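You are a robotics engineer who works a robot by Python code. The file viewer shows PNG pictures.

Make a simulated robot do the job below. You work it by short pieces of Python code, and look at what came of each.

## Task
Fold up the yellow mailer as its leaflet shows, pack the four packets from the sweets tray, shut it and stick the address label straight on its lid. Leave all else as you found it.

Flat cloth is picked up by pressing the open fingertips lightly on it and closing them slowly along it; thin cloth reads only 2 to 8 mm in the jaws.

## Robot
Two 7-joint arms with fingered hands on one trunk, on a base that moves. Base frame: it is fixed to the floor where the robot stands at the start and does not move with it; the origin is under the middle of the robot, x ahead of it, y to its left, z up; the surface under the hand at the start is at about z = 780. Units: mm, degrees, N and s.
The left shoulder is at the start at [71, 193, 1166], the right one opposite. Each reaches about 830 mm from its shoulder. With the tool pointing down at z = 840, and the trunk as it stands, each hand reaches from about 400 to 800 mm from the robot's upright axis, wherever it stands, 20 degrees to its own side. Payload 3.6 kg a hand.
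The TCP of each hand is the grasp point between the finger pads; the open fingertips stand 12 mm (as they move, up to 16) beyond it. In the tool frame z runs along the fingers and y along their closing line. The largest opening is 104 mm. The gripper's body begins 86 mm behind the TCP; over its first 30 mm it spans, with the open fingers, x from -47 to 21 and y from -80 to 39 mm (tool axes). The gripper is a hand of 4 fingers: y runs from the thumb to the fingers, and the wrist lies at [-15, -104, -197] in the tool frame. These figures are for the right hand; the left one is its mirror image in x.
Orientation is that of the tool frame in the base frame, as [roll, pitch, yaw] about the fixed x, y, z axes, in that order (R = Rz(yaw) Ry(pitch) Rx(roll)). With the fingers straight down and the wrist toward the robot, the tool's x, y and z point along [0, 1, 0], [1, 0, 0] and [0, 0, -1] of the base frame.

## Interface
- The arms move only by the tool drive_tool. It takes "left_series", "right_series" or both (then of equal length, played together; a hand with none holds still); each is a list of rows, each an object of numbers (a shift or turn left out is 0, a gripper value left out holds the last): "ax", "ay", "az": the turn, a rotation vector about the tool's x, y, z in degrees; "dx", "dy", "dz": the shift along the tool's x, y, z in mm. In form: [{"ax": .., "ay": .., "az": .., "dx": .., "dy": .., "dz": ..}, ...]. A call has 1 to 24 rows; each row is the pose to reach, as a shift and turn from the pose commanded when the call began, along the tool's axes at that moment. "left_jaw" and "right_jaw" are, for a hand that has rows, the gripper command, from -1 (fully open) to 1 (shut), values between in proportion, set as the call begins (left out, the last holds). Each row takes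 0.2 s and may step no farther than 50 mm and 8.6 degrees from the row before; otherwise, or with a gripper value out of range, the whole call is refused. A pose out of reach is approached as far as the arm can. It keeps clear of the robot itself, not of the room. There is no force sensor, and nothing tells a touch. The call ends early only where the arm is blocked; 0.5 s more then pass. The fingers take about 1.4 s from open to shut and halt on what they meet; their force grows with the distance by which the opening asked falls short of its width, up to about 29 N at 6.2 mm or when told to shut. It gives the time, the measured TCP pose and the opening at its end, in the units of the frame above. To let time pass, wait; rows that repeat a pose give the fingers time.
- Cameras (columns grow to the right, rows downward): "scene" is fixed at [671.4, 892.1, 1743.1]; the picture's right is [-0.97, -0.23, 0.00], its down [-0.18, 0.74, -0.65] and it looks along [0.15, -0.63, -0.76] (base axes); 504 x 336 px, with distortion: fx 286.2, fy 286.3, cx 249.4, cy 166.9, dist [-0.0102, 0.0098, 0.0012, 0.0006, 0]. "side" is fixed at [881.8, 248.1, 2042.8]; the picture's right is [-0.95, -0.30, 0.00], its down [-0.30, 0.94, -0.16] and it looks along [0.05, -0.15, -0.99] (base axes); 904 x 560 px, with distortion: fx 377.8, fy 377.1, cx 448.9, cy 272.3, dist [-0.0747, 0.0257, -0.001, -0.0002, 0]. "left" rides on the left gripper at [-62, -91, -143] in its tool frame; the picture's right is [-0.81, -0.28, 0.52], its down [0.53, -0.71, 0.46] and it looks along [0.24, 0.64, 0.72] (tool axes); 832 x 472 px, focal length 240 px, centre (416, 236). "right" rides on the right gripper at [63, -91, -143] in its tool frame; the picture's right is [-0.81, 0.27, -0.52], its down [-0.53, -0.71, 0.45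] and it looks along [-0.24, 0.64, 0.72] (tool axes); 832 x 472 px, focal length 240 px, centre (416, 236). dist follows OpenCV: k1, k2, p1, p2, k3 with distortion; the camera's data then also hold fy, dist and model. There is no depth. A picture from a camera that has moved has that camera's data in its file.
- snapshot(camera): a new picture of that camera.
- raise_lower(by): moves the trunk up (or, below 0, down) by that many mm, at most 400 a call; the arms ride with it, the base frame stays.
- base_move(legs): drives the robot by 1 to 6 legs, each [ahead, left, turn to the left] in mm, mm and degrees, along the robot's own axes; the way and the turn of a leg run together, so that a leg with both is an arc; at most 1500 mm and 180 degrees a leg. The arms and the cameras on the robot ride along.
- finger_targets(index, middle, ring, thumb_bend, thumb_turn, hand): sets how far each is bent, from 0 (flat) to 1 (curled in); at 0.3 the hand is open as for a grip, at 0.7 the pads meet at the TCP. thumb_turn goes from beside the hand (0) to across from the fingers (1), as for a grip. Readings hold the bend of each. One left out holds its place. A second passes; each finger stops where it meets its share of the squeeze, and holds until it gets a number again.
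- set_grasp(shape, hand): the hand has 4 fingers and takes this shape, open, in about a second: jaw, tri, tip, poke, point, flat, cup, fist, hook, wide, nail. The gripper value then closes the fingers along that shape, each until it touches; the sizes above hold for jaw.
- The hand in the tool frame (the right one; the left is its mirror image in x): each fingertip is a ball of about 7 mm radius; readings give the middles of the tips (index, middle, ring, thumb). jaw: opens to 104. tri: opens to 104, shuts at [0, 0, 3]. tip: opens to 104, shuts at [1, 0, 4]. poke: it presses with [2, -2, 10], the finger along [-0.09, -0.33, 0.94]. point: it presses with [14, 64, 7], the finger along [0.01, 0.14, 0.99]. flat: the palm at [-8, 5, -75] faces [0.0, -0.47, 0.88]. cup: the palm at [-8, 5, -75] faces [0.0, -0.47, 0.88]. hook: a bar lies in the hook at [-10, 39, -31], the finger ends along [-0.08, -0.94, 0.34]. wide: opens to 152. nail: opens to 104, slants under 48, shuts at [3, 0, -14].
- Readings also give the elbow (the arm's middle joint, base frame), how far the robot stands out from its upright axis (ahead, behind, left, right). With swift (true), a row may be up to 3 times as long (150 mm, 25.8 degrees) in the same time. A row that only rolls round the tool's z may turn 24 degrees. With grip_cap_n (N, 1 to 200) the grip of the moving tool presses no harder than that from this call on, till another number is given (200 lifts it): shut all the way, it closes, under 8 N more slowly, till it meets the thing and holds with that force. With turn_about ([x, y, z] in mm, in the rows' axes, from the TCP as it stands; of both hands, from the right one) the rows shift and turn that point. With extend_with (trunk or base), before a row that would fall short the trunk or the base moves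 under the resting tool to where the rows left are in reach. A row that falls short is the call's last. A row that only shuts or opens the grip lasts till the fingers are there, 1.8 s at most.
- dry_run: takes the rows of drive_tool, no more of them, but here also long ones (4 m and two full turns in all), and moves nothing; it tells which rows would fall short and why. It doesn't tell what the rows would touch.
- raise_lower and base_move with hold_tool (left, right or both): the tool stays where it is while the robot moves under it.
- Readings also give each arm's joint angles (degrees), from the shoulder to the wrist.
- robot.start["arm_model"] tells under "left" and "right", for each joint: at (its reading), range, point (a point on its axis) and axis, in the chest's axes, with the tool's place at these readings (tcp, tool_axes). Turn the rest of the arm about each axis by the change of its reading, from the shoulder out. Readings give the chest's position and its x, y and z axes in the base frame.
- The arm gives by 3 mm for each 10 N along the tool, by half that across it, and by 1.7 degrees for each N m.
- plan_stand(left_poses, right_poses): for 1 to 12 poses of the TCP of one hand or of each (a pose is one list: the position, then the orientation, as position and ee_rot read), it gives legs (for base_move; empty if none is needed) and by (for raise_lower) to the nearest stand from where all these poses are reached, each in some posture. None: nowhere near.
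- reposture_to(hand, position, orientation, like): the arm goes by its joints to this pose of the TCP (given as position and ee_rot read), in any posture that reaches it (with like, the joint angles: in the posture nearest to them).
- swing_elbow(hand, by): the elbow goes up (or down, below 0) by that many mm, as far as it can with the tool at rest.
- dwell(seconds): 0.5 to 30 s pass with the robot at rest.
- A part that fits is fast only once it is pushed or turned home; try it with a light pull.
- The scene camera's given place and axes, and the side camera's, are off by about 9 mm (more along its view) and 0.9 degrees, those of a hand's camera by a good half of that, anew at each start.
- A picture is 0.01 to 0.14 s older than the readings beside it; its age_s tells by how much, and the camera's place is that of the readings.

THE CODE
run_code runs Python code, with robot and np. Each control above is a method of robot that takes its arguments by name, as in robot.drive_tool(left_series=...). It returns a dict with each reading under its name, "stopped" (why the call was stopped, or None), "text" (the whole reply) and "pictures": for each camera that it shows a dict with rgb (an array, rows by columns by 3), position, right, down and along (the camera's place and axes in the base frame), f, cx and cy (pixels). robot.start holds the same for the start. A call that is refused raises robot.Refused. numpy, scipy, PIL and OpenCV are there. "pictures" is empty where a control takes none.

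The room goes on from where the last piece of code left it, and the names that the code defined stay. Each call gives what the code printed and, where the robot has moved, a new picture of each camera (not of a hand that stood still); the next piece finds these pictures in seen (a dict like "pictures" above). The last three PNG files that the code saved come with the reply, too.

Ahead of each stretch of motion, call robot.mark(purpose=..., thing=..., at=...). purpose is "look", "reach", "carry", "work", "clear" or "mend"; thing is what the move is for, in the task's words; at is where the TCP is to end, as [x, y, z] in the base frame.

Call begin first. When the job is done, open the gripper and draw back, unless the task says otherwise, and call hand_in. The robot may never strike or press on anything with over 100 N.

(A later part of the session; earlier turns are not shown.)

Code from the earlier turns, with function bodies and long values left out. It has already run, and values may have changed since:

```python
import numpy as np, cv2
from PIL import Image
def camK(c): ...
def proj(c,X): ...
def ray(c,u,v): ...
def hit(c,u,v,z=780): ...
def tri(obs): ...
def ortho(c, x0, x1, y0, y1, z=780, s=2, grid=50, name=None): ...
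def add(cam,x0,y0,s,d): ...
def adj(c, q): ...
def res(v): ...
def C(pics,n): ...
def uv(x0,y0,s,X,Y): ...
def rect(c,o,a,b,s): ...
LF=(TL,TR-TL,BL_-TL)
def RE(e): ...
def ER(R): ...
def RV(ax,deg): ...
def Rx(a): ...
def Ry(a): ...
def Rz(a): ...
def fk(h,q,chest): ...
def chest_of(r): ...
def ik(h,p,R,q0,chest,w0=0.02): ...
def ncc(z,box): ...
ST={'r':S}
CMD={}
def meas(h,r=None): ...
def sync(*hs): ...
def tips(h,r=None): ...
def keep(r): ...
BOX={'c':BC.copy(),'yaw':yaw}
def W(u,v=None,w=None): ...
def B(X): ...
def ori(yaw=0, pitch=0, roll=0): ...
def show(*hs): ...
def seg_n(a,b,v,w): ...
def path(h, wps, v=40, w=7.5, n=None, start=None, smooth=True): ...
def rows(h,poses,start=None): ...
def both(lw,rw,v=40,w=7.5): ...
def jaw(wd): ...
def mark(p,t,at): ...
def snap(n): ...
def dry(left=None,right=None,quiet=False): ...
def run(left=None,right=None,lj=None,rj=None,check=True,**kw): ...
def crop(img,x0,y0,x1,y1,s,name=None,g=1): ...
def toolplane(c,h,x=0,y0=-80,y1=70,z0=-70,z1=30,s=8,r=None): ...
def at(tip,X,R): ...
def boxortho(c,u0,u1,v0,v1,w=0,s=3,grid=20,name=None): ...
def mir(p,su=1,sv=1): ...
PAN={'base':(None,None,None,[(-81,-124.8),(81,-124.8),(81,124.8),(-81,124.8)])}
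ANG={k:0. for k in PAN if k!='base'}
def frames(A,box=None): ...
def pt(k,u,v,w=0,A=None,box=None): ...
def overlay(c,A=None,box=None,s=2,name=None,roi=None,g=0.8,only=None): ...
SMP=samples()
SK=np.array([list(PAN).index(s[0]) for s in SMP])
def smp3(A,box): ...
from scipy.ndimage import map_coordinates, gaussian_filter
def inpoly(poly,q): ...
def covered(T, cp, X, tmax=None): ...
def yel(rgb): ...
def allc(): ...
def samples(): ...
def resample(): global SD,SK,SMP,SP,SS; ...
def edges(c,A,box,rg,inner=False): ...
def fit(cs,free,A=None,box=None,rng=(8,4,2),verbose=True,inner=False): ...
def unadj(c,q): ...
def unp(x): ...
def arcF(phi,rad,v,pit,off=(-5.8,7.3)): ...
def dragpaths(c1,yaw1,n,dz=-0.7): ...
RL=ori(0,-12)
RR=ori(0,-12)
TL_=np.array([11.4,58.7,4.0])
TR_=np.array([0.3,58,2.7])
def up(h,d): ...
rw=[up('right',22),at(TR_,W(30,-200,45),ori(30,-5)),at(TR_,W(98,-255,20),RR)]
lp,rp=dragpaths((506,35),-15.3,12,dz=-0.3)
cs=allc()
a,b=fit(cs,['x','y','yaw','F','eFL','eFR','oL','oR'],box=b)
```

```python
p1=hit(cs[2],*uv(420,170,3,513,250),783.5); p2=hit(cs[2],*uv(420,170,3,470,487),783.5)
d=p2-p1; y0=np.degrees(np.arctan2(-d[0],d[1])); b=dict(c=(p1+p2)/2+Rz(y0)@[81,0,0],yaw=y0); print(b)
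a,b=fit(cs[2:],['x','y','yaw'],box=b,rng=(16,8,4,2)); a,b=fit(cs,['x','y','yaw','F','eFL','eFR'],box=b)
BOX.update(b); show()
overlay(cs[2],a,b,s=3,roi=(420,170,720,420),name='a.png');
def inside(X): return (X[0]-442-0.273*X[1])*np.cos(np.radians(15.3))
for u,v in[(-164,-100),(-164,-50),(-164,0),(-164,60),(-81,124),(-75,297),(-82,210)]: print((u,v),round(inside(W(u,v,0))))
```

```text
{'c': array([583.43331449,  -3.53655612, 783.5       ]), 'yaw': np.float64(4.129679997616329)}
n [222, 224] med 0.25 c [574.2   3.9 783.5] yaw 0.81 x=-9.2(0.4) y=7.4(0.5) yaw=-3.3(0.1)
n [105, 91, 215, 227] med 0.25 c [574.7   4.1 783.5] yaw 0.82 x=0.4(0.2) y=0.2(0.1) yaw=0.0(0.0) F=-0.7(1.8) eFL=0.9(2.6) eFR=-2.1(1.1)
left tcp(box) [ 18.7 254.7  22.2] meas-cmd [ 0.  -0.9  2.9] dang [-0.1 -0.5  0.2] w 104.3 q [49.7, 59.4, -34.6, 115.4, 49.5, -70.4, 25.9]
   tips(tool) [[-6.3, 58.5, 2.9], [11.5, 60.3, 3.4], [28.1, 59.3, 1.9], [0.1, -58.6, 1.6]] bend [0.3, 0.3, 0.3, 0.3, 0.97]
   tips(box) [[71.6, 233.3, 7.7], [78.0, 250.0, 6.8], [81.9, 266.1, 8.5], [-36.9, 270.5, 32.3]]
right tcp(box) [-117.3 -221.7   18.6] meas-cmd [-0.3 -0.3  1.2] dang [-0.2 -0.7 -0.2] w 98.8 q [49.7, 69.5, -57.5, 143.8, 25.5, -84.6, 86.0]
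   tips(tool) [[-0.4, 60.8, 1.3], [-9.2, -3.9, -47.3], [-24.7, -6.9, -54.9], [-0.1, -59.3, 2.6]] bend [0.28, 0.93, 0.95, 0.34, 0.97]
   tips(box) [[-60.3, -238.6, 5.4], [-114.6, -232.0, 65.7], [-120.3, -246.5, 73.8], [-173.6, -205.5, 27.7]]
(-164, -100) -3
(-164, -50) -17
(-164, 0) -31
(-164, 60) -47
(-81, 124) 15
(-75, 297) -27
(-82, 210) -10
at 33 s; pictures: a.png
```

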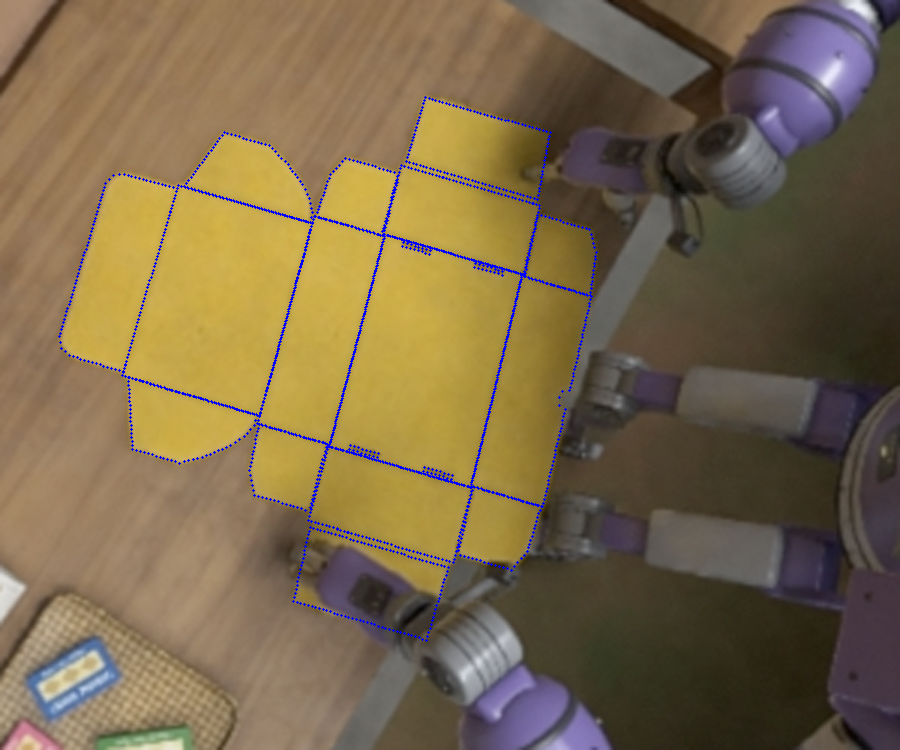

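```python
def rotv(a): return Rz(BOX['yaw'])@Ry(a)@Rz(-BOX['yaw'])   # about the box's v axis; + tips the top away from the robot
THL=np.array([0,-30,3.3])
def Fpose(phi,rad=66,v=50):
    a=np.radians(phi); d=np.array([-np.cos(a),0,np.sin(a)]); n=np.array([np.sin(a),0,np.cos(a)])
    X=W(np.array([-81,v,-1])+rad*d-9*n)
    R=rotv(np.interp(phi,[0,30,90,130],[0,10,42,62]))@ori(-25,57)
    return at(THL,X,R)
ch=chest_of(ST['r'])
for dx in(0,-50,-80,-120):
    c2=(ch[0]+[dx,0,0],ch[1]); q=ST['r']['left_joint angles']; print(dx)
    for phi in(-10,30,60,90,125):
        p,R=Fpose(phi); q,e1,e2=ik('left',p,R,q,c2); pts=fk('left',q,c2)[2]; print('  ',phi,q.round(0),round(e1,1),'elbow',pts[3].round(0),'wrist',pts[5].round(0))
for phi in(0,30,60,90,125):
    p,R=Fpose(phi); tp=np.array([[-6.4,30,4],[10.5,30,4],[27,31,0],[0,-30,3.3],[-6,45,-28],[28,45,-30],[0,-42,-16],[0,-35,-55],[8,5,-75]])@R.T+p
    T=frames({**ANG,'F':phi})['F']; print(phi,((tp-T[1])@T[0])[:,[0,2]].round(0).tolist())
```

```text
0
   -10 [-14.  22. -25. 117.  21.  25. -22.] 0.0 elbow [ 28. 298. 932.] wrist [245. 151. 809.]
   30 [-20.  16. -19. 134.  22.   1. -21.] 0.0 elbow [  1. 271. 944.] wrist [258. 151. 886.]
   60 [-13.   3. -11. 143.  24. -34. -19.] 6.7 elbow [ 24. 202. 913.] wrist [307. 154. 945.]
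   90 [  8.  -5.  -7. 143.  18. -73.  -6.] 7.0 elbow [129. 162. 865.] wrist [ 385.  156. 1000.]
   125 [ 27.  -7.  -4. 131.  16. -95.   4.] 0.0 elbow [232. 152. 857.] wrist [ 470.  154. 1023.]
-50
   -10 [ -6.  20. -24. 115.  21.  19. -19.] 0.0 elbow [ 10. 288. 907.] wrist [245. 151. 809.]
   30 [-10.  14. -17. 131.  20.  -6. -16.] 0.0 elbow [-10. 259. 910.] wrist [258. 151. 886.]
   60 [  0.   5. -13. 140.  16. -43.  -6.] 0.0 elbow [ 36. 216. 879.] wrist [307. 152. 957.]
   90 [ 19.   2. -10. 137.  17. -73.   4.] 0.0 elbow [135. 198. 854.] wrist [ 378.  153. 1006.]
   125 [ 37.  -0.  -8. 121.  21. -91.  10.] 0.0 elbow [231. 188. 862.] wrist [ 470.  154. 1023.]
-80
   -10 [ -2.  19. -23. 113.  21.  16. -17.] 0.0 elbow [  2. 283. 894.] wrist [245. 151. 809.]
   30 [ -4.  13. -17. 129.  20. -10. -14.] 0.0 elbow [-12. 255. 893.] wrist [258. 151. 886.]
   60 [  7.   6. -13. 136.  16. -45.  -4.] 0.0 elbow [ 40. 219. 867.] wrist [307. 152. 957.]
   90 [ 25.   3. -10. 131.  18. -73.   6.] 0.0 elbow [137. 205. 854.] wrist [ 378.  153. 1006.]
   125 [ 42.   1.  -8. 115.  22. -89.  11.] 0.0 elbow [227. 195. 870.] wrist [ 470.  154. 1023.]
-120
   -10 [  5.  18. -23. 110.  21.  13. -14.] 0.0 elbow [ -5. 278. 880.] wrist [245. 151. 809.]
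   30 [  4.  12. -17. 124.  19. -13. -11.] 0.0 elbow [-13. 252. 876.] wrist [258. 151. 886.]
   60 [ 15.   7. -13. 130.  17. -46.  -1.] 0.0 elbow [ 45. 224. 858.] wrist [307. 152. 957.]
   90 [ 32.   5. -11. 124.  20. -71.   7.] 0.0 elbow [136. 213. 858.] wrist [ 378.  153. 1006.]
   125 [ 48.   3.  -9. 105.  24. -86.  11.] 0.0 elbow [220. 203. 884.] wrist [ 470.  154. 1023.]
0 [[-120.0, 40.0], [-112.0, 40.0], [-108.0, 43.0], [-147.0, -10.0], [-136.0, 70.0], [-123.0, 71.0], [-168.0, -10.0], [-194.0, 18.0], [-186.0, 62.0]]
30 [[-138.0, 46.0], [-131.0, 49.0], [-128.0, 53.0], [-147.0, -10.0], [-164.0, 69.0], [-152.0, 74.0], [-166.0, -16.0], [-200.0, 0.0], [-208.0, 45.0]]
60 [[-151.0, 47.0], [-145.0, 51.0], [-143.0, 56.0], [-146.0, -10.0], [-182.0, 63.0], [-172.0, 71.0], [-163.0, -21.0], [-200.0, -13.0], [-219.0, 28.0]]
90 [[-165.0, 45.0], [-160.0, 50.0], [-159.0, 55.0], [-146.0, -9.0], [-198.0, 52.0], [-190.0, 63.0], [-160.0, -24.0], [-198.0, -25.0], [-226.0, 10.0]]
125 [[-180.0, 37.0], [-177.0, 44.0], [-178.0, 49.0], [-146.0, -8.0], [-214.0, 34.0], [-210.0, 47.0], [-155.0, -27.0], [-191.0, -40.0], [-228.0, -14.0]]
at 33 s; pictures: none, as the robot has not moved
```

```python
mark('reach','yellow mailer',Fpose(0)[0])
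r=keep(robot.base_move(legs=[[-80,0,0]],hold_tool='both')); print([x for x in r['text'].split('\n') if 'robot x' in x or 'chest' in x or 'short' in x]); show(); sync()
cs=allc(); a,b=fit(cs,['x','y','yaw']); BOX.update(b)
def Fpose(phi,rad=66,v=58,nn=9):
    a=np.radians(phi); d=np.array([-np.cos(a),0,np.sin(a)]); n=np.array([np.sin(a),0,np.cos(a)])
    X=W(np.array([-81,v,-1])+rad*d-nn*n)
    R=rotv(np.interp(phi,[0,30,90,130],[0,10,42,62]))@ori(np.interp(phi,[0,130],[-25,-10]),57)
    return at(THL,X,R)
RR=ori(80)
lw=[up('left',35),(W(-120,170,70),ori(-22,25)),Fpose(0,110,nn=-15),Fpose(0,100,nn=12),Fpose(0,68,nn=13)]
rw=[up('right',30),(W(-30,-150,45),ori(35,0)),(W(28,-75,28),RR),(W(28,-75,15),RR)]
lp,rp=both(lw,rw); rp[-2:]=[(W(28,-75,9),RR),(W(28,-75,5),RR)]
dry(lp,rp); print(len(lp)); print([B(p).round(0).tolist() for p,R in lp])
```

```text
['robot x, y, heading: [55.5, -3.1, -0.1]', 'chest position: [108.8, 0.3, 1176.4]', 'chest axes: [[0.8813, -0.0011, -0.4726], [0.0012, 1.0, -0.0001], [0.4726, -0.0005, 0.8813]]']
left tcp(box) [ 19.2 254.1  22.3] meas-cmd [ 0.5 -1.5  3. ] dang [-0.2 -0.5  0.2] w 104.3 q [62.3, 47.9, -37.6, 96.8, 50.1, -73.1, 15.6]
   tips(tool) [[-6.3, 58.5, 2.9], [11.0, 59.2, 3.8], [28.1, 59.3, 1.9], [0.1, -58.6, 1.6]] bend [0.3, 0.3, 0.3, 0.3, 0.97]
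   tips(box) [[72.1, 232.6, 7.8], [77.3, 249.2, 6.8], [82.4, 265.5, 8.6], [-36.4, 269.9, 32.4]]
right tcp(box) [-117.  -222.    19.1] meas-cmd [-0.  -0.6  1.7] dang [-0.2 -0.8 -0.3] w 98.8 q [57.9, 60.7, -54.0, 129.6, 32.9, -84.6, 75.7]
   tips(tool) [[-0.1, 58.8, 2.0], [-9.2, -3.9, -47.3], [-24.7, -6.9, -54.9], [-0.1, -59.3, 2.6]] bend [0.3, 0.93, 0.95, 0.34, 0.97]
   tips(box) [[-62.0, -238.1, 5.7], [-114.4, -232.3, 66.3], [-120.1, -246.8, 74.3], [-173.3, -205.7, 28.1]]
n [101, 82, 201, 222] med 0.25 c [573.1   4.4 783.5] yaw 0.84 x=-1.6(0.2) y=0.2(0.1) yaw=0.0(0.0)
every row is in reach
left fingertips at the last pose, as now bent (base frame): [[465.0, 35.0, 843.0], [473.0, 50.0, 843.0], [477.0, 66.0, 845.0], [408.0, 67.0, 745.0]]
right fingertips at the last pose, as now bent (base frame): [[612.0, -12.0, 786.0], [611.0, -76.0, 835.0], [626.0, -82.0, 843.0], [593.0, -129.0, 786.0]]
16
[[21.0, 254.0, 38.0], [13.0, 249.0, 58.0], [-9.0, 236.0, 60.0], [-32.0, 223.0, 62.0], [-54.0, 210.0, 64.0], [-76.0, 196.0, 66.0], [-98.0, 183.0, 68.0], [-120.0, 170.0, 70.0], [-131.0, 149.0, 65.0], [-141.0, 128.0, 60.0], [-152.0, 106.0, 54.0], [-162.0, 85.0, 49.0], [-173.0, 64.0, 44.0], [-174.0, 52.0, 28.0], [-152.0, 52.0, 13.0], [-137.0, 52.0, 13.0]]
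at 35 s; pictures: scene, side
```

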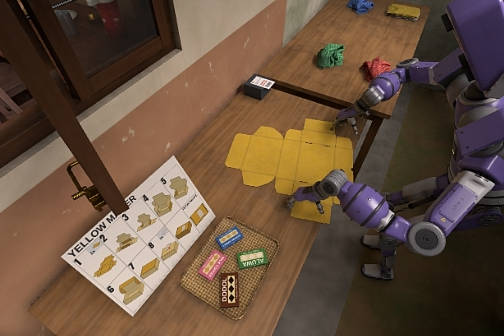

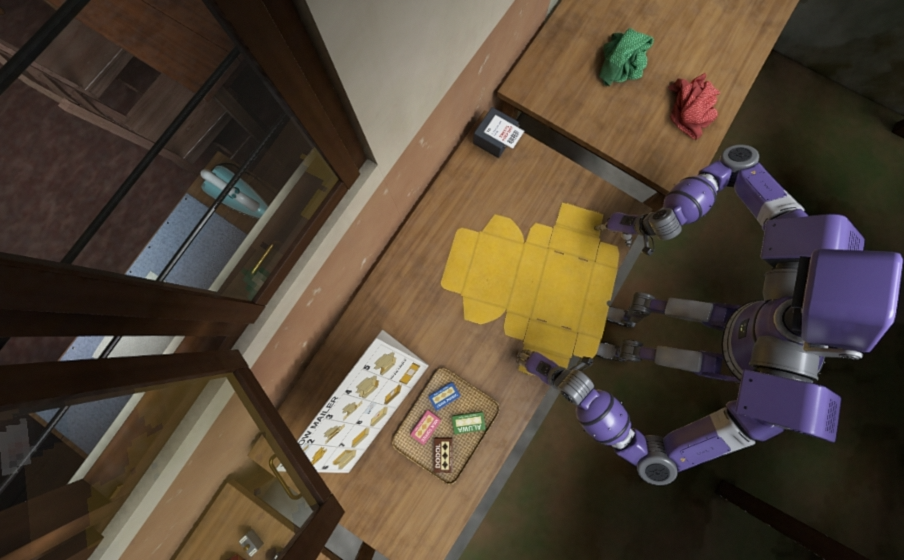

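```python
r=run(lp,rp,lj=jaw(45)); show()
cs=allc(); a,b=fit(cs,['x','y','yaw','F'])
```

```text
left tcp(box) [-136.7   52.4   11.7] meas-cmd [-0.   0.1 -1.3] dang [ 0.  -0.2 -0. ] w 44.9 q [-7.7, 5.5, -10.2, 115.1, -41.0, 19.7, 38.5]
   tips(tool) [[-5.9, 30.1, 3.5], [11.0, 28.8, 3.9], [26.8, 31.2, 1.2], [0.6, -29.8, 2.5]] bend [0.53, 0.53, 0.52, 0.53, 1.0]
   tips(box) [[-121.8, 38.8, 35.1], [-115.0, 54.3, 33.8], [-109.2, 69.0, 37.3], [-149.2, 58.9, -14.7]]
right tcp(box) [ 27.6 -74.7   7.1] meas-cmd [-0.4  0.3  2.1] dang [ 0.3 -0.1  0.3] w 91.1 q [81.7, 31.6, -63.1, 76.7, 86.9, -62.0, -50.4]
   tips(tool) [[1.0, 57.5, 1.9], [-9.2, -3.9, -47.3], [-24.7, -6.9, -54.9], [-0.5, -59.4, 0.5]] bend [0.31, 0.93, 0.95, 0.34, 0.97]
   tips(box) [[36.4, -17.8, 5.5], [35.9, -80.3, 54.4], [50.6, -85.9, 62.0], [18.1, -133.3, 6.3]]
n [55, 87, 201, 207] med 0.22 c [573.    3.7 783.5] yaw 0.84 x=-0.1(0.2) y=-0.6(0.4) yaw=-0.0(0.1) F=-0.4(0.2)
at 40 s; pictures: scene, right, left, side
```

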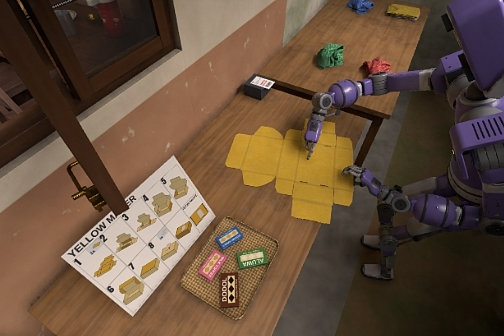

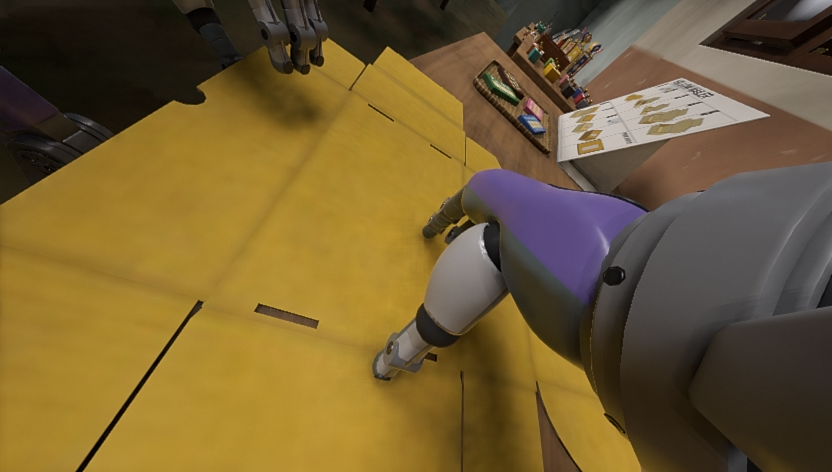

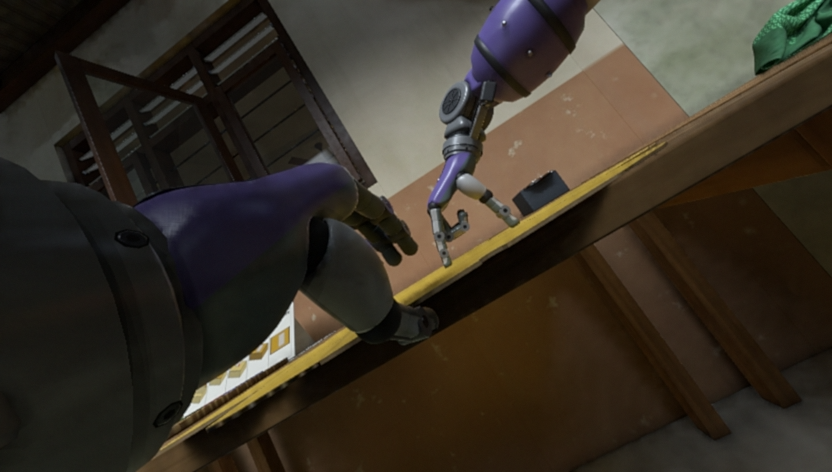

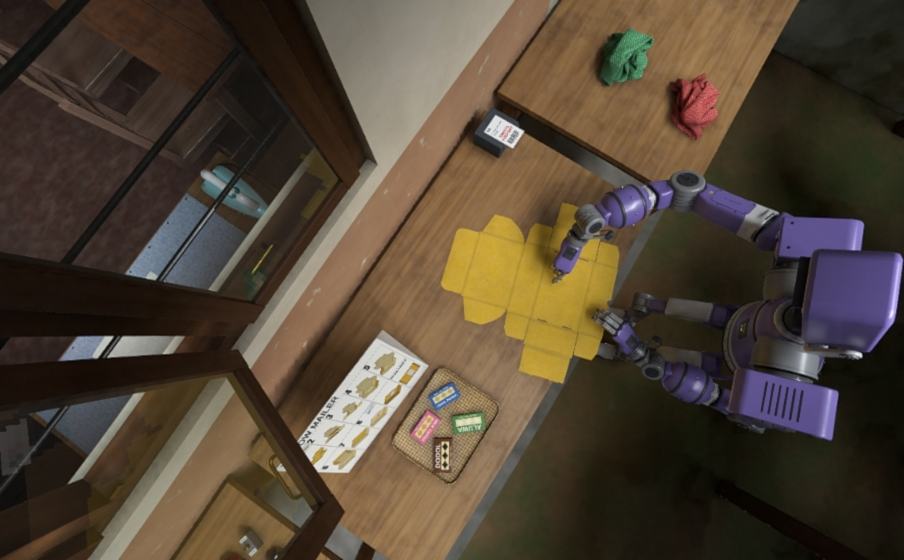

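```python
lp=[Fpose(p) for p in(0,5,14,25,37,49,61,73,85,96,106,112,115)]
mark('work','yellow mailer',lp[-1][0])
r=run(left=lp); show()
cs=allc(); a,b=fit(cs,['x','y','yaw','F','eFL','eFR'],A={'F':115},rng=(14,8,4,2),inner=True)
overlay(cs[1],a,b,s=1.5,name='a.png');
```

```text
left tcp(box) [-33.6  55.1  66.6] meas-cmd [-2.  -0.1 -0.9] dang [ 0.3  0.3 -0. ] w 43.2 q [46.4, 20.1, -30.5, 123.0, 14.1, -88.1, 37.6]
   tips(tool) [[-5.9, 30.1, 3.5], [11.0, 28.8, 3.9], [26.5, 29.4, 1.0], [-1.2, -27.7, 2.8]] bend [0.53, 0.53, 0.52, 0.54, 1.0]
   tips(box) [[-4.3, 45.4, 65.5], [-3.6, 62.1, 62.3], [-1.3, 77.7, 62.7], [-61.1, 56.6, 62.7]]
right tcp(box) [ 29.5 -75.5   8.2] meas-cmd [ 1.5 -0.5  3.2] dang [ 0.9 -0.3  0.1] w 86.4 q [81.6, 31.5, -62.7, 76.3, 87.4, -61.8, -51.0]
   tips(tool) [[1.3, 50.3, 3.5], [-9.2, -3.9, -47.3], [-24.7, -6.9, -54.9], [1.6, -55.2, 2.8]] bend [0.36, 0.93, 0.95, 0.38, 0.98]
   tips(box) [[36.9, -25.7, 5.5], [37.6, -81.6, 55.5], [52.3, -87.4, 63.1], [18.4, -129.6, 4.5]]
n [242, 291, 643, 751] med 0.65 c [583.7   7.6 783.5] yaw -2.97 x=10.6(0.1) y=3.2(0.2) yaw=-3.8(0.0) F=103.3(0.1) eFL=-0.4(0.3) eFR=-1.7(0.2)
at 45 s; pictures: scene, left, side, a.png
```

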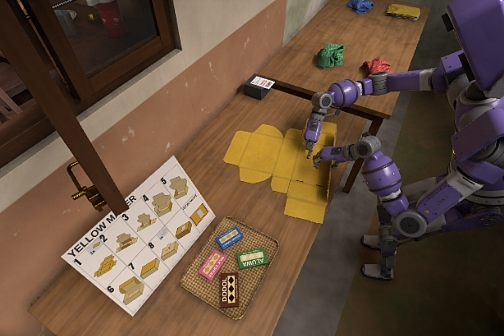

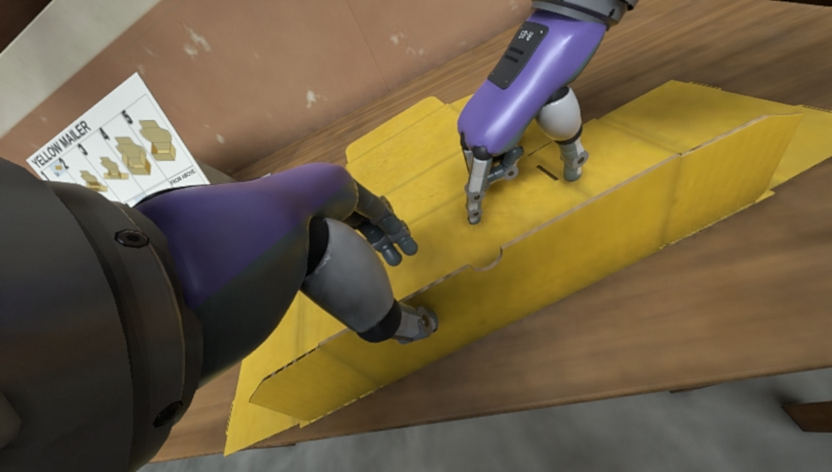

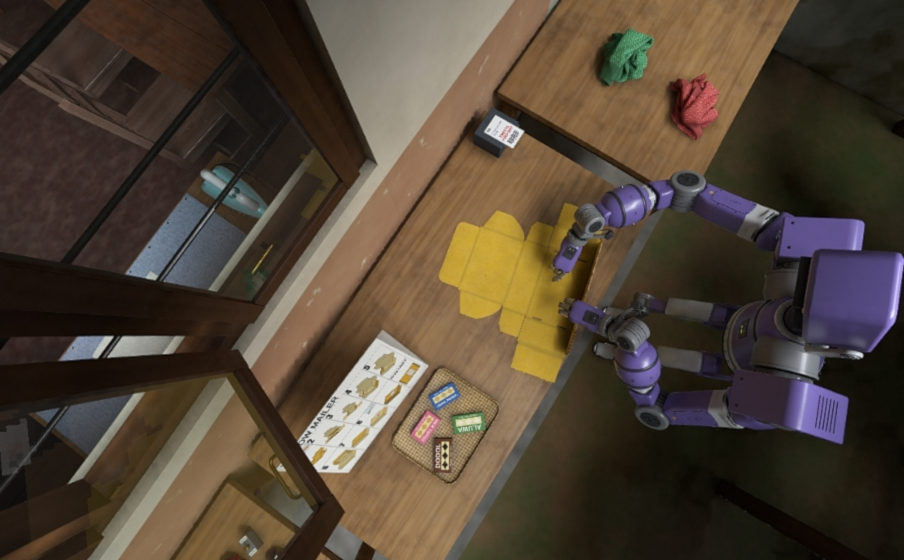

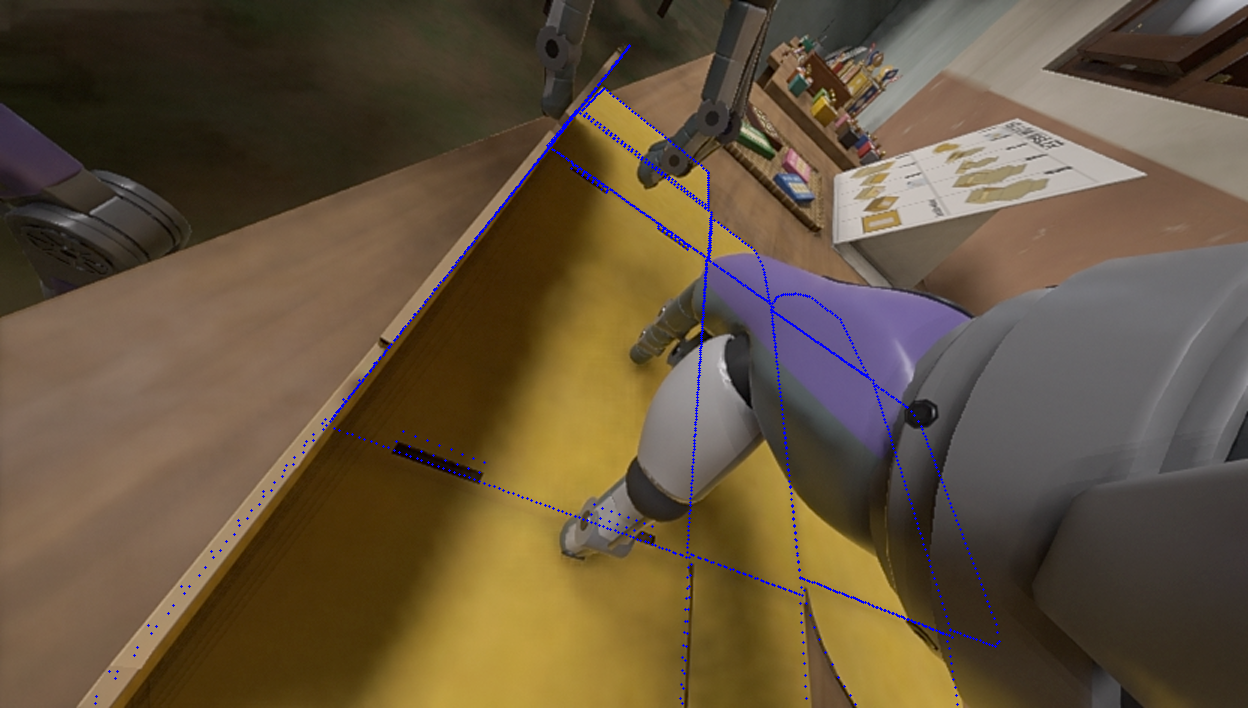

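```python
a,b=fit(cs,['x','y','yaw','F','eFL','eFR'],A=a,box=b,rng=(8,4,2)); BOX.update(b); ANG.update(a)
overlay(cs[0],a,b,s=1.5,name='a.png'); show()
F_pushed=a['F']
p0,R0_=CMD['left']
lp=[(p0+Rz(BOX['yaw'])@np.array([-d,0,0.1*d]),R0_) for d in(6,16,26,32)]
mark('clear','yellow mailer',lp[-1][0])
r=run(left=lp); show()
cs=allc(); a,b=fit(cs,['x','y','yaw','F','eFL','eFR'],A={'F':85},rng=(20,12,8,4,2))
overlay(cs[0],a,b,s=1.5,name='b.png');
```

```text
n [186, 217, 259, 266] med 0.33 c [583.2   6.3 783.5] yaw -2.81 x=-0.4(0.1) y=-1.3(0.2) yaw=0.2(0.0) F=103.3(0.1) eFL=-2.9(0.5) eFR=0.8(0.2)
left tcp(box) [-47.   50.4  66.6] meas-cmd [-2.  -0.2 -0.9] dang [ 0.3  0.3 -0. ] w 43.2 q [46.4, 20.1, -30.5, 123.0, 14.1, -88.1, 37.6]
   tips(tool) [[-5.9, 30.1, 3.5], [11.0, 28.8, 3.9], [26.5, 29.4, 1.0], [-1.2, -27.7, 2.8]] bend [0.53, 0.53, 0.52, 0.54, 1.0]
   tips(box) [[-17.2, 42.6, 65.5], [-17.6, 59.3, 62.3], [-16.2, 75.0, 62.7], [-74.6, 50.1, 62.7]]
right tcp(box) [ 24.2 -75.9   8.2] meas-cmd [ 1.5 -0.4  3.2] dang [ 0.9 -0.3  0.1] w 86.4 q [81.6, 31.5, -62.7, 76.3, 87.4, -61.8, -51.0]
   tips(tool) [[1.3, 50.3, 3.5], [-9.2, -3.9, -47.3], [-24.7, -6.9, -54.9], [1.6, -55.2, 2.8]] bend [0.36, 0.93, 0.95, 0.38, 0.98]
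   tips(box) [[28.5, -25.7, 5.5], [32.7, -81.5, 55.5], [47.7, -86.3, 63.1], [16.6, -130.6, 4.5]]
left tcp(box) [-77.7  51.2  69.9] meas-cmd [-0.6  0.6 -0.8] dang [ 0.1 -0.   0.1] w 44.6 q [42.4, 21.3, -30.7, 129.5, 12.3, -90.2, 39.2]
   tips(tool) [[-5.9, 30.1, 3.5], [11.0, 28.8, 3.9], [26.5, 29.4, 1.0], [-0.4, -29.2, 2.9]] bend [0.53, 0.53, 0.52, 0.52, 1.0]
   tips(box) [[-47.8, 43.5, 69.0], [-48.2, 60.1, 65.8], [-46.9, 75.9, 66.2], [-106.7, 51.7, 65.6]]
right tcp(box) [ 23.8 -76.2   8.1] meas-cmd [ 1.1 -0.7  3.1] dang [ 0.8 -0.2  0.4] w 86.2 q [81.6, 31.6, -62.7, 76.3, 87.5, -61.9, -51.1]
   tips(tool) [[1.3, 50.3, 3.5], [-9.2, -3.9, -47.3], [-24.7, -6.9, -54.9], [2.1, -55.5, 0.7]] bend [0.36, 0.93, 0.95, 0.38, 0.98]
   tips(box) [[27.8, -26.0, 5.3], [32.4, -81.7, 55.4], [47.5, -86.4, 62.9], [16.0, -131.2, 6.6]]
n [261, 87, 251, 246] med 0.36 c [580.8   7.1 783.5] yaw -2.74 x=-2.4(0.1) y=0.8(0.2) yaw=0.1(0.0) F=79.5(0.1) eFL=-0.7(0.4) eFR=-0.6(0.3)
at 49 s; pictures: scene, left, side, a.png, b.png
```

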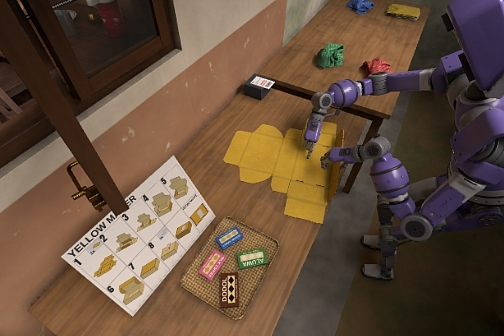

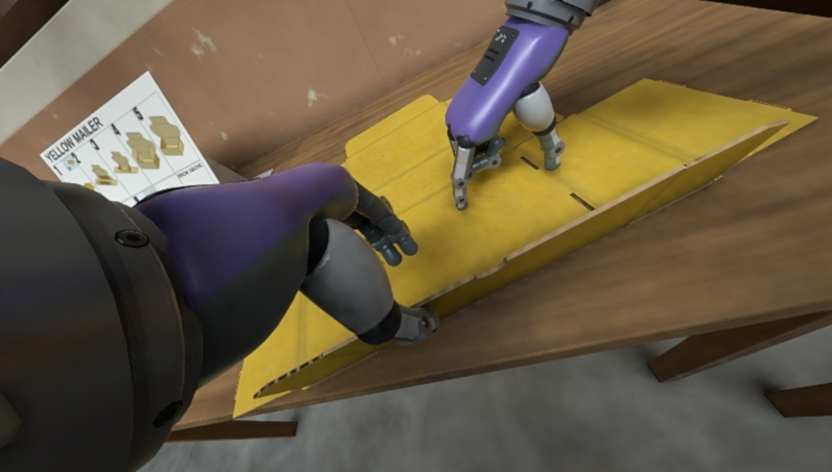

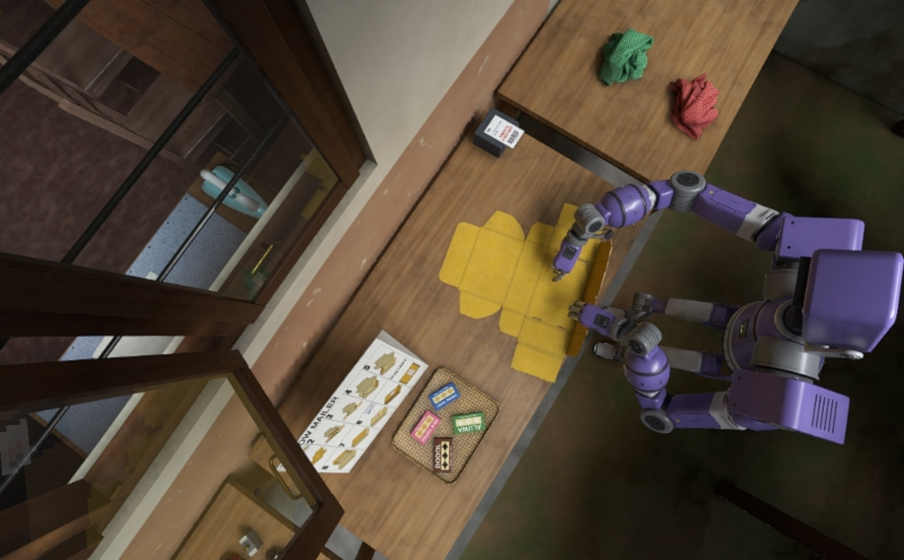

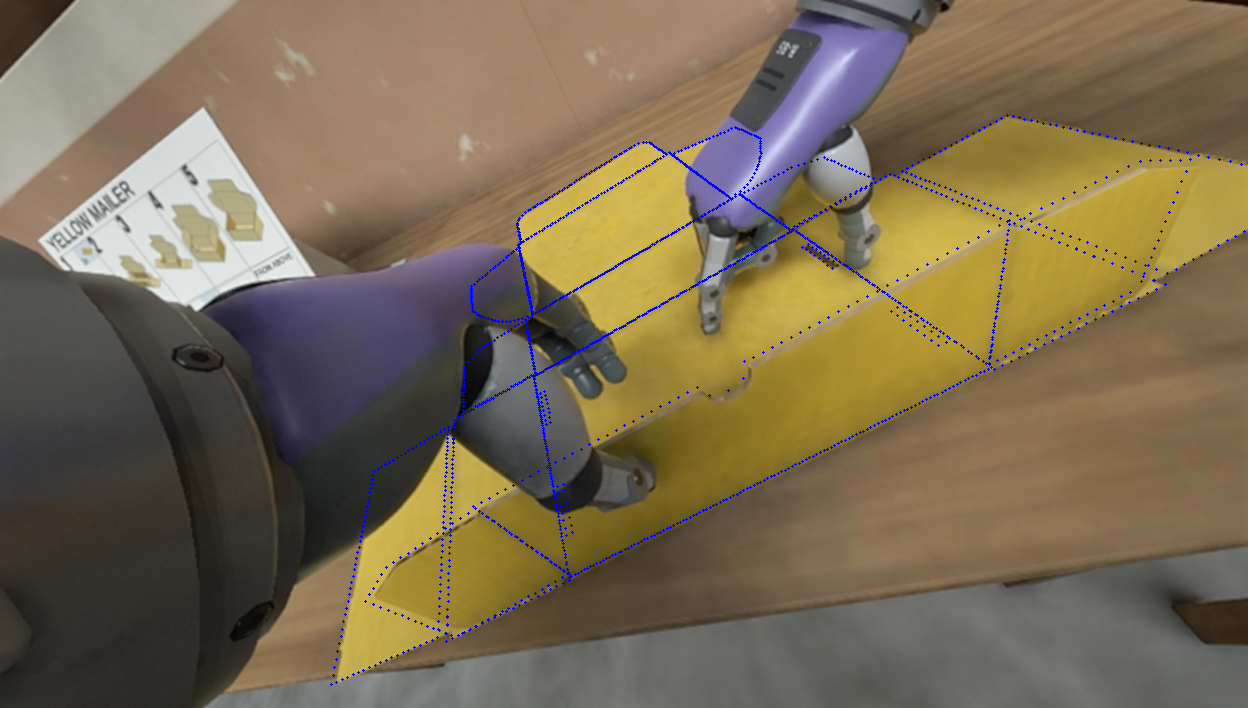

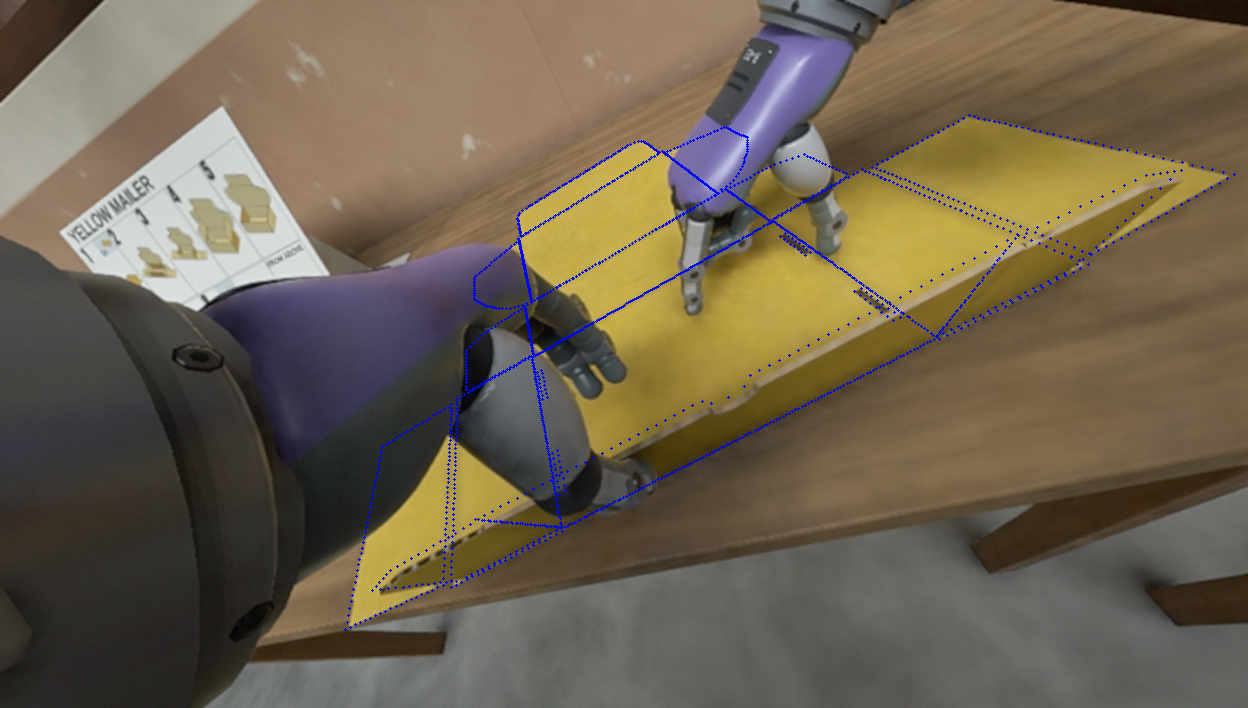

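```python
BOX.update(b)
p0,R0_=CMD['left']
lp=[(p0+Rz(BOX['yaw'])@np.array([-d,0,-0.2*d]),R0_) for d in(6,14,19)]
r=run(left=lp); show()
cs=allc()
# thickness in the model: work with the mid-plane, and track the pale cut edge as a ridge
BOX['c']=np.array([BOX['c'][0],BOX['c'][1],782.0])
def edges(c,A,box,rg,inner=True):
    y=gaussian_filter(yel(c['rgb']),0.6); g=gaussian_filter(c['rgb'].astype(float)@[.3,.59,.11],0.5)
    X,D,T=smp3(A,box)
    Nn=np.array([T[k][0][:,2] for k in PAN])[SK]
    cp=np.array(c['position']); q=proj(c,X); H,Wd=y.shape
    tq=proj(c,X+D*0.5)-q; nq=np.stack([-tq[:,1],tq[:,0]],1); nq/=np.linalg.norm(nq,axis=1)[:,None]+1e-9
    N=np.cross(D,X-cp); N/=np.linalg.norm(N,axis=1)[:,None]+1e-9
    ca,cb=covered(T,cp,X+3*N),covered(T,cp,X-3*N)
    ok=(q[:,0]>3)&(q[:,0]<Wd-4)&(q[:,1]>3)&(q[:,1]<H-4)&~covered(T,cp,X,3)
    sil=(ca!=cb)&(SS==0)
    sg=np.sign(((proj(c,X+N)-q)*nq).sum(1))*np.where(ca,1,-1)
    face=Nn*np.sign(((cp-X)*Nn).sum(1))[:,None]*1.5
    fo=((proj(c,X+face)-q)*nq).sum(1)     # offset of the seen face's edge
    Ns=np.cross(T['base'][0][:,2],D)*SS[:,None]; e=((proj(c,X+Ns)-q)*nq).sum(1)
    slot=(SS!=0)&(abs(e)>0.6); sg=np.where(SS!=0,np.sign(e),sg)
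    ts=np.arange(-rg-1,rg+1.01,0.25); pp=q[:,None]+(ts[None,:]+fo[:,None])[...,None]*nq[:,None]; tc=ts[4:-4]; ii=np.arange(len(q))
    pr=map_coordinates(y,[pp[...,1],pp[...,0]],order=1,mode='nearest'); p2=map_coordinates(g,[pp[...,1],pp[...,0]],order=1,mode='nearest')
    gr=(pr[:,8:]-pr[:,:-8])*sg[:,None]; j=gr.argmax(1); hi=np.maximum(pr[ii,j+8],pr[ii,j])
    gl=p2[:,8:]-p2[:,:-8]
    g2=abs(gl)*(abs(tc[None]-tc[j][:,None])<=1.25); j2=g2.argmax(1)
    good=ok&sil&(gr.max(1)>0.04)&(hi>0.2)&(j>0)&(j<len(tc)-1)
    off=np.where(g2.max(1)>8,tc[j2],tc[j]+0.4*sg)
    g3=gl*sg[:,None]; j3=g3.argmax(1); gs=ok&slot&(g3.max(1)>15)&(j3>0)&(j3<len(tc)-1)&(pr.max(1)>0.2)
    off=np.where(gs,tc[j3],off); good|=gs
    if inner and 'dist' not in c:
        pp=q[:,None]+ts[None,:,None]*nq[:,None]; pr=map_coordinates(y,[pp[...,1],pp[...,0]],order=1,mode='nearest')
        side=np.maximum(abs(fo),1)+2.5
        pa=map_coordinates(y,[(pp+side[:,None,None]*nq[:,None])[...,1],(pp+side[:,None,None]*nq[:,None])[...,0]],order=1,mode='nearest')
        pb=map_coordinates(y,[(pp-side[:,None,None]*nq[:,None])[...,1],(pp-side[:,None,None]*nq[:,None])[...,0]],order=1,mode='nearest')
        rid=np.minimum(pa,pb)-pr; j4=rid.argmax(1)
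        go=ok&ca&cb&(SS==0)&FREE&(X[:,2]>792)&(rid.max(1)>0.035)&(np.minimum(pa,pb)[ii,j4]>0.18)&(j4>0)&(j4<len(ts)-1)
        off=np.where(go,ts[j4],off); good|=go
    return np.where(good)[0],(q+off[:,None]*nq)[good],nq[good]
def ishinge(k,x):
    for kk,(par,hp,d,_) in PAN.items():
        if par and (kk==k or par==k) and abs(np.dot(x-np.array(hp),d))<0.3:
            pl=np.array(PAN[kk][3]); tt=np.array([-d[1],d[0]]); s_=pl[abs((pl-hp)@np.array(d))<0.3]@tt
            if s_.min()-0.1<=x@tt<=s_.max()+0.1: return True
    return False
FREE=np.array([not ishinge(s[0],s[1]) for s in SMP])
def ft(free,A=None,box=None,rng=(12,8,4,2),cams=None,upd=True):
    a,b=fit(cams or cs,free,A,box,rng,inner=True)
    if upd: ANG.update(a); BOX.update(b)
    return a,b
ft(['x','y','yaw','F','eFL','eFR'],{'F':70},rng=(20,12,8,4,2))
overlay(cs[0],s=1.5,name='a.png');overlay(cs[1],s=1.5,name='b.png'); show('left')
```

```text
left tcp(box) [-95.3  50.2  65.7] meas-cmd [-1.7  0.1 -1.2] dang [ 0.  -0.   0.1] w 45.5 q [39.2, 22.2, -31.2, 132.8, 10.7, -90.3, 40.1]
   tips(tool) [[-5.9, 30.1, 3.5], [11.0, 28.8, 3.9], [26.5, 29.4, 1.0], [-0.1, -31.6, 2.1]] bend [0.53, 0.53, 0.52, 0.52, 1.0]
   tips(box) [[-65.5, 42.4, 64.8], [-65.8, 59.0, 61.6], [-64.5, 74.8, 61.9], [-126.8, 51.2, 62.0]]
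right tcp(box) [ 26.1 -76.8   8. ] meas-cmd [ 1.  -0.6  3. ] dang [ 0.8 -0.2  0.4] w 85.1 q [81.6, 31.5, -62.8, 76.3, 87.4, -61.9, -51.0]
   tips(tool) [[0.6, 50.1, 4.8], [-9.2, -3.9, -47.3], [-24.7, -6.9, -54.9], [2.1, -55.5, 0.7]] bend [0.36, 0.93, 0.95, 0.38, 0.97]
   tips(box) [[30.8, -26.9, 3.9], [34.7, -82.3, 55.3], [49.7, -87.1, 62.8], [18.1, -131.8, 6.5]]
n [290, 52, 247, 254] med 0.31 c [582.9   5.9 782. ] yaw -2.62 x=2.0(0.1) y=-1.2(0.2) yaw=0.1(0.0) F=70.7(0.1) eFL=0.4(0.3) eFR=0.4(0.3)
left tcp(box) [-97.3  51.5  67.2] meas-cmd [-1.7  0.1 -1.2] dang [ 0.  -0.   0.1] w 45.5 q [39.2, 22.2, -31.2, 132.8, 10.7, -90.3, 40.1]
   tips(tool) [[-5.9, 30.1, 3.5], [11.0, 28.8, 3.9], [26.5, 29.4, 1.0], [-0.1, -31.6, 2.1]] bend [0.53, 0.53, 0.52, 0.52, 1.0]
   tips(box) [[-67.5, 43.7, 66.3], [-67.8, 60.3, 63.1], [-66.5, 76.0, 63.4], [-128.7, 52.6, 63.5]]
at 54 s; pictures: scene, left, side, a.png, b.png
```

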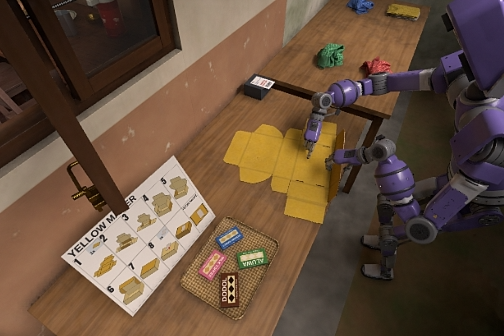

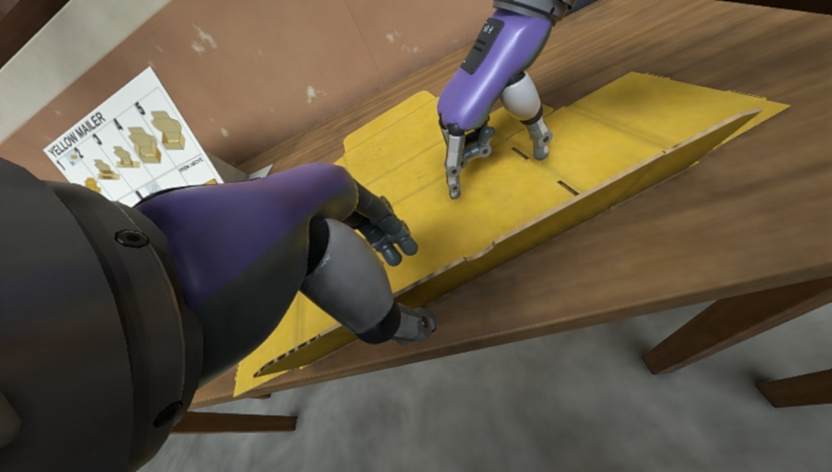

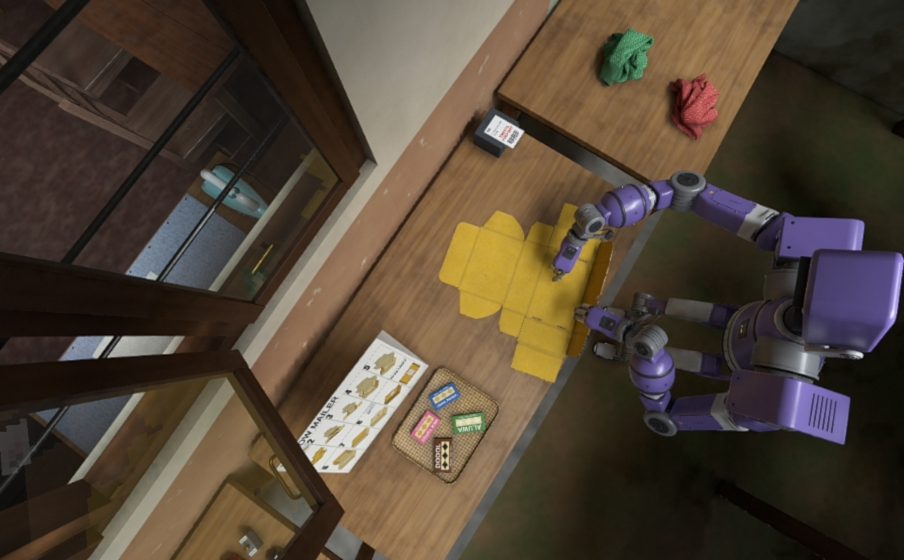

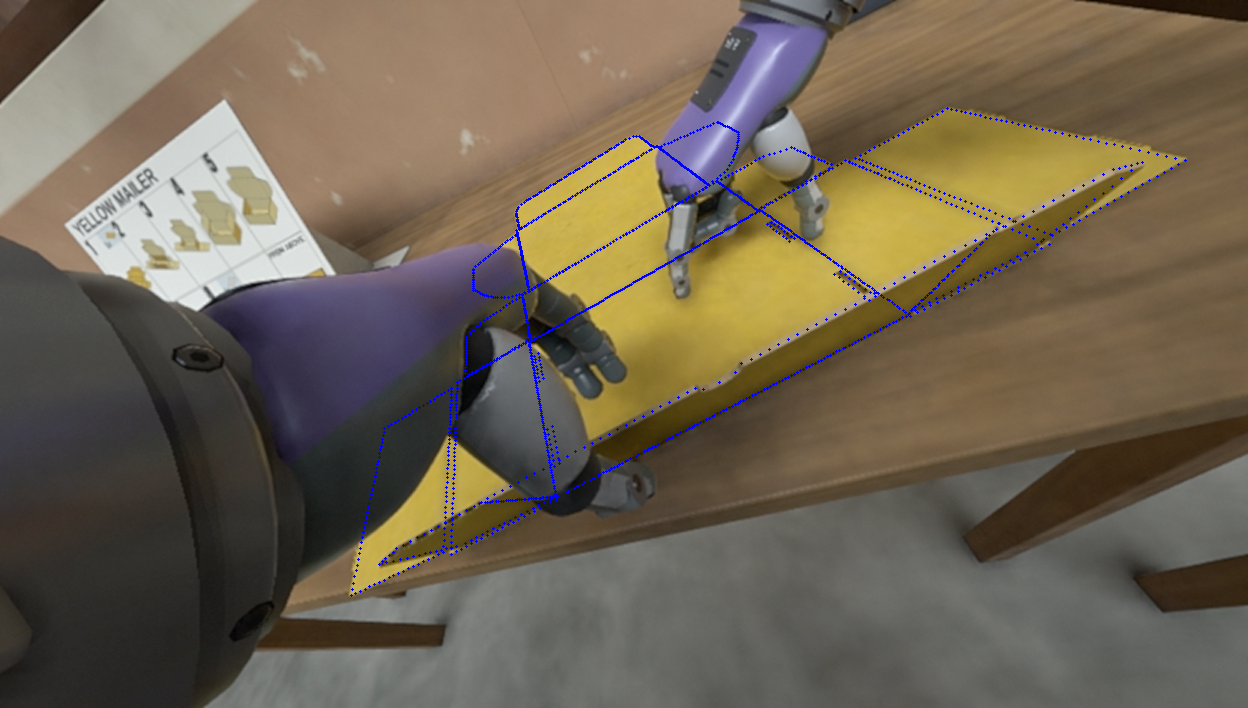

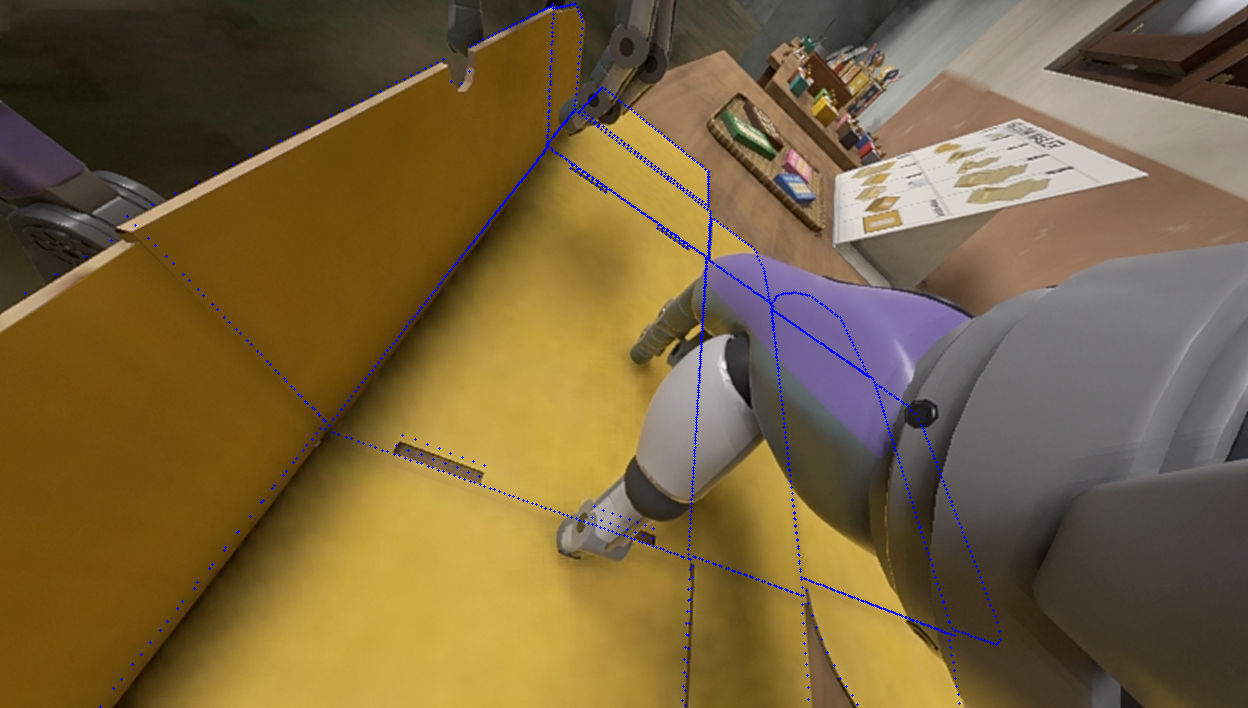

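```python
def Fp(phi,rad,v=52,nn=9,pit=None):
    a=np.radians(phi); d=np.array([-np.cos(a),0,np.sin(a)]); n=np.array([np.sin(a),0,np.cos(a)])
    X=W(np.array([-81,v,0])+rad*d-nn*n)
    return at(THL,X,ori(-9,np.interp(phi,[70,130],[3,-6]) if pit is None else pit))
lp=[Fp(68,72,nn=11)]+[Fp(p,np.interp(p,[70,90,126],[70,68,58])) for p in(76,86,96,105,113,120,124,126)]
rp=[(CMD['right'][0]+[0,0,-1.5],CMD['right'][1])]
mark('work','yellow mailer',lp[-1][0])
r=run(lp,rp); cs=allc()
ft(['x','y','yaw','F','eFL','eFR'],{'F':122},rng=(20,12,8,4,2)); show()
overlay(cs[0],s=1.5,name='a.png');
```

```text
Traceback (most recent call last):
  File "code37", line 9, in <module>
    r=run(lp,rp); cs=allc()
  File "code9", line 29, in run
    r=keep(robot.drive_tool(**a))
           ~~~~~~~~~~~~~~~~^^^^^
Refused: row 1 steps farther than a row can; nothing moved
at 55 s; pictures: scene, side
```

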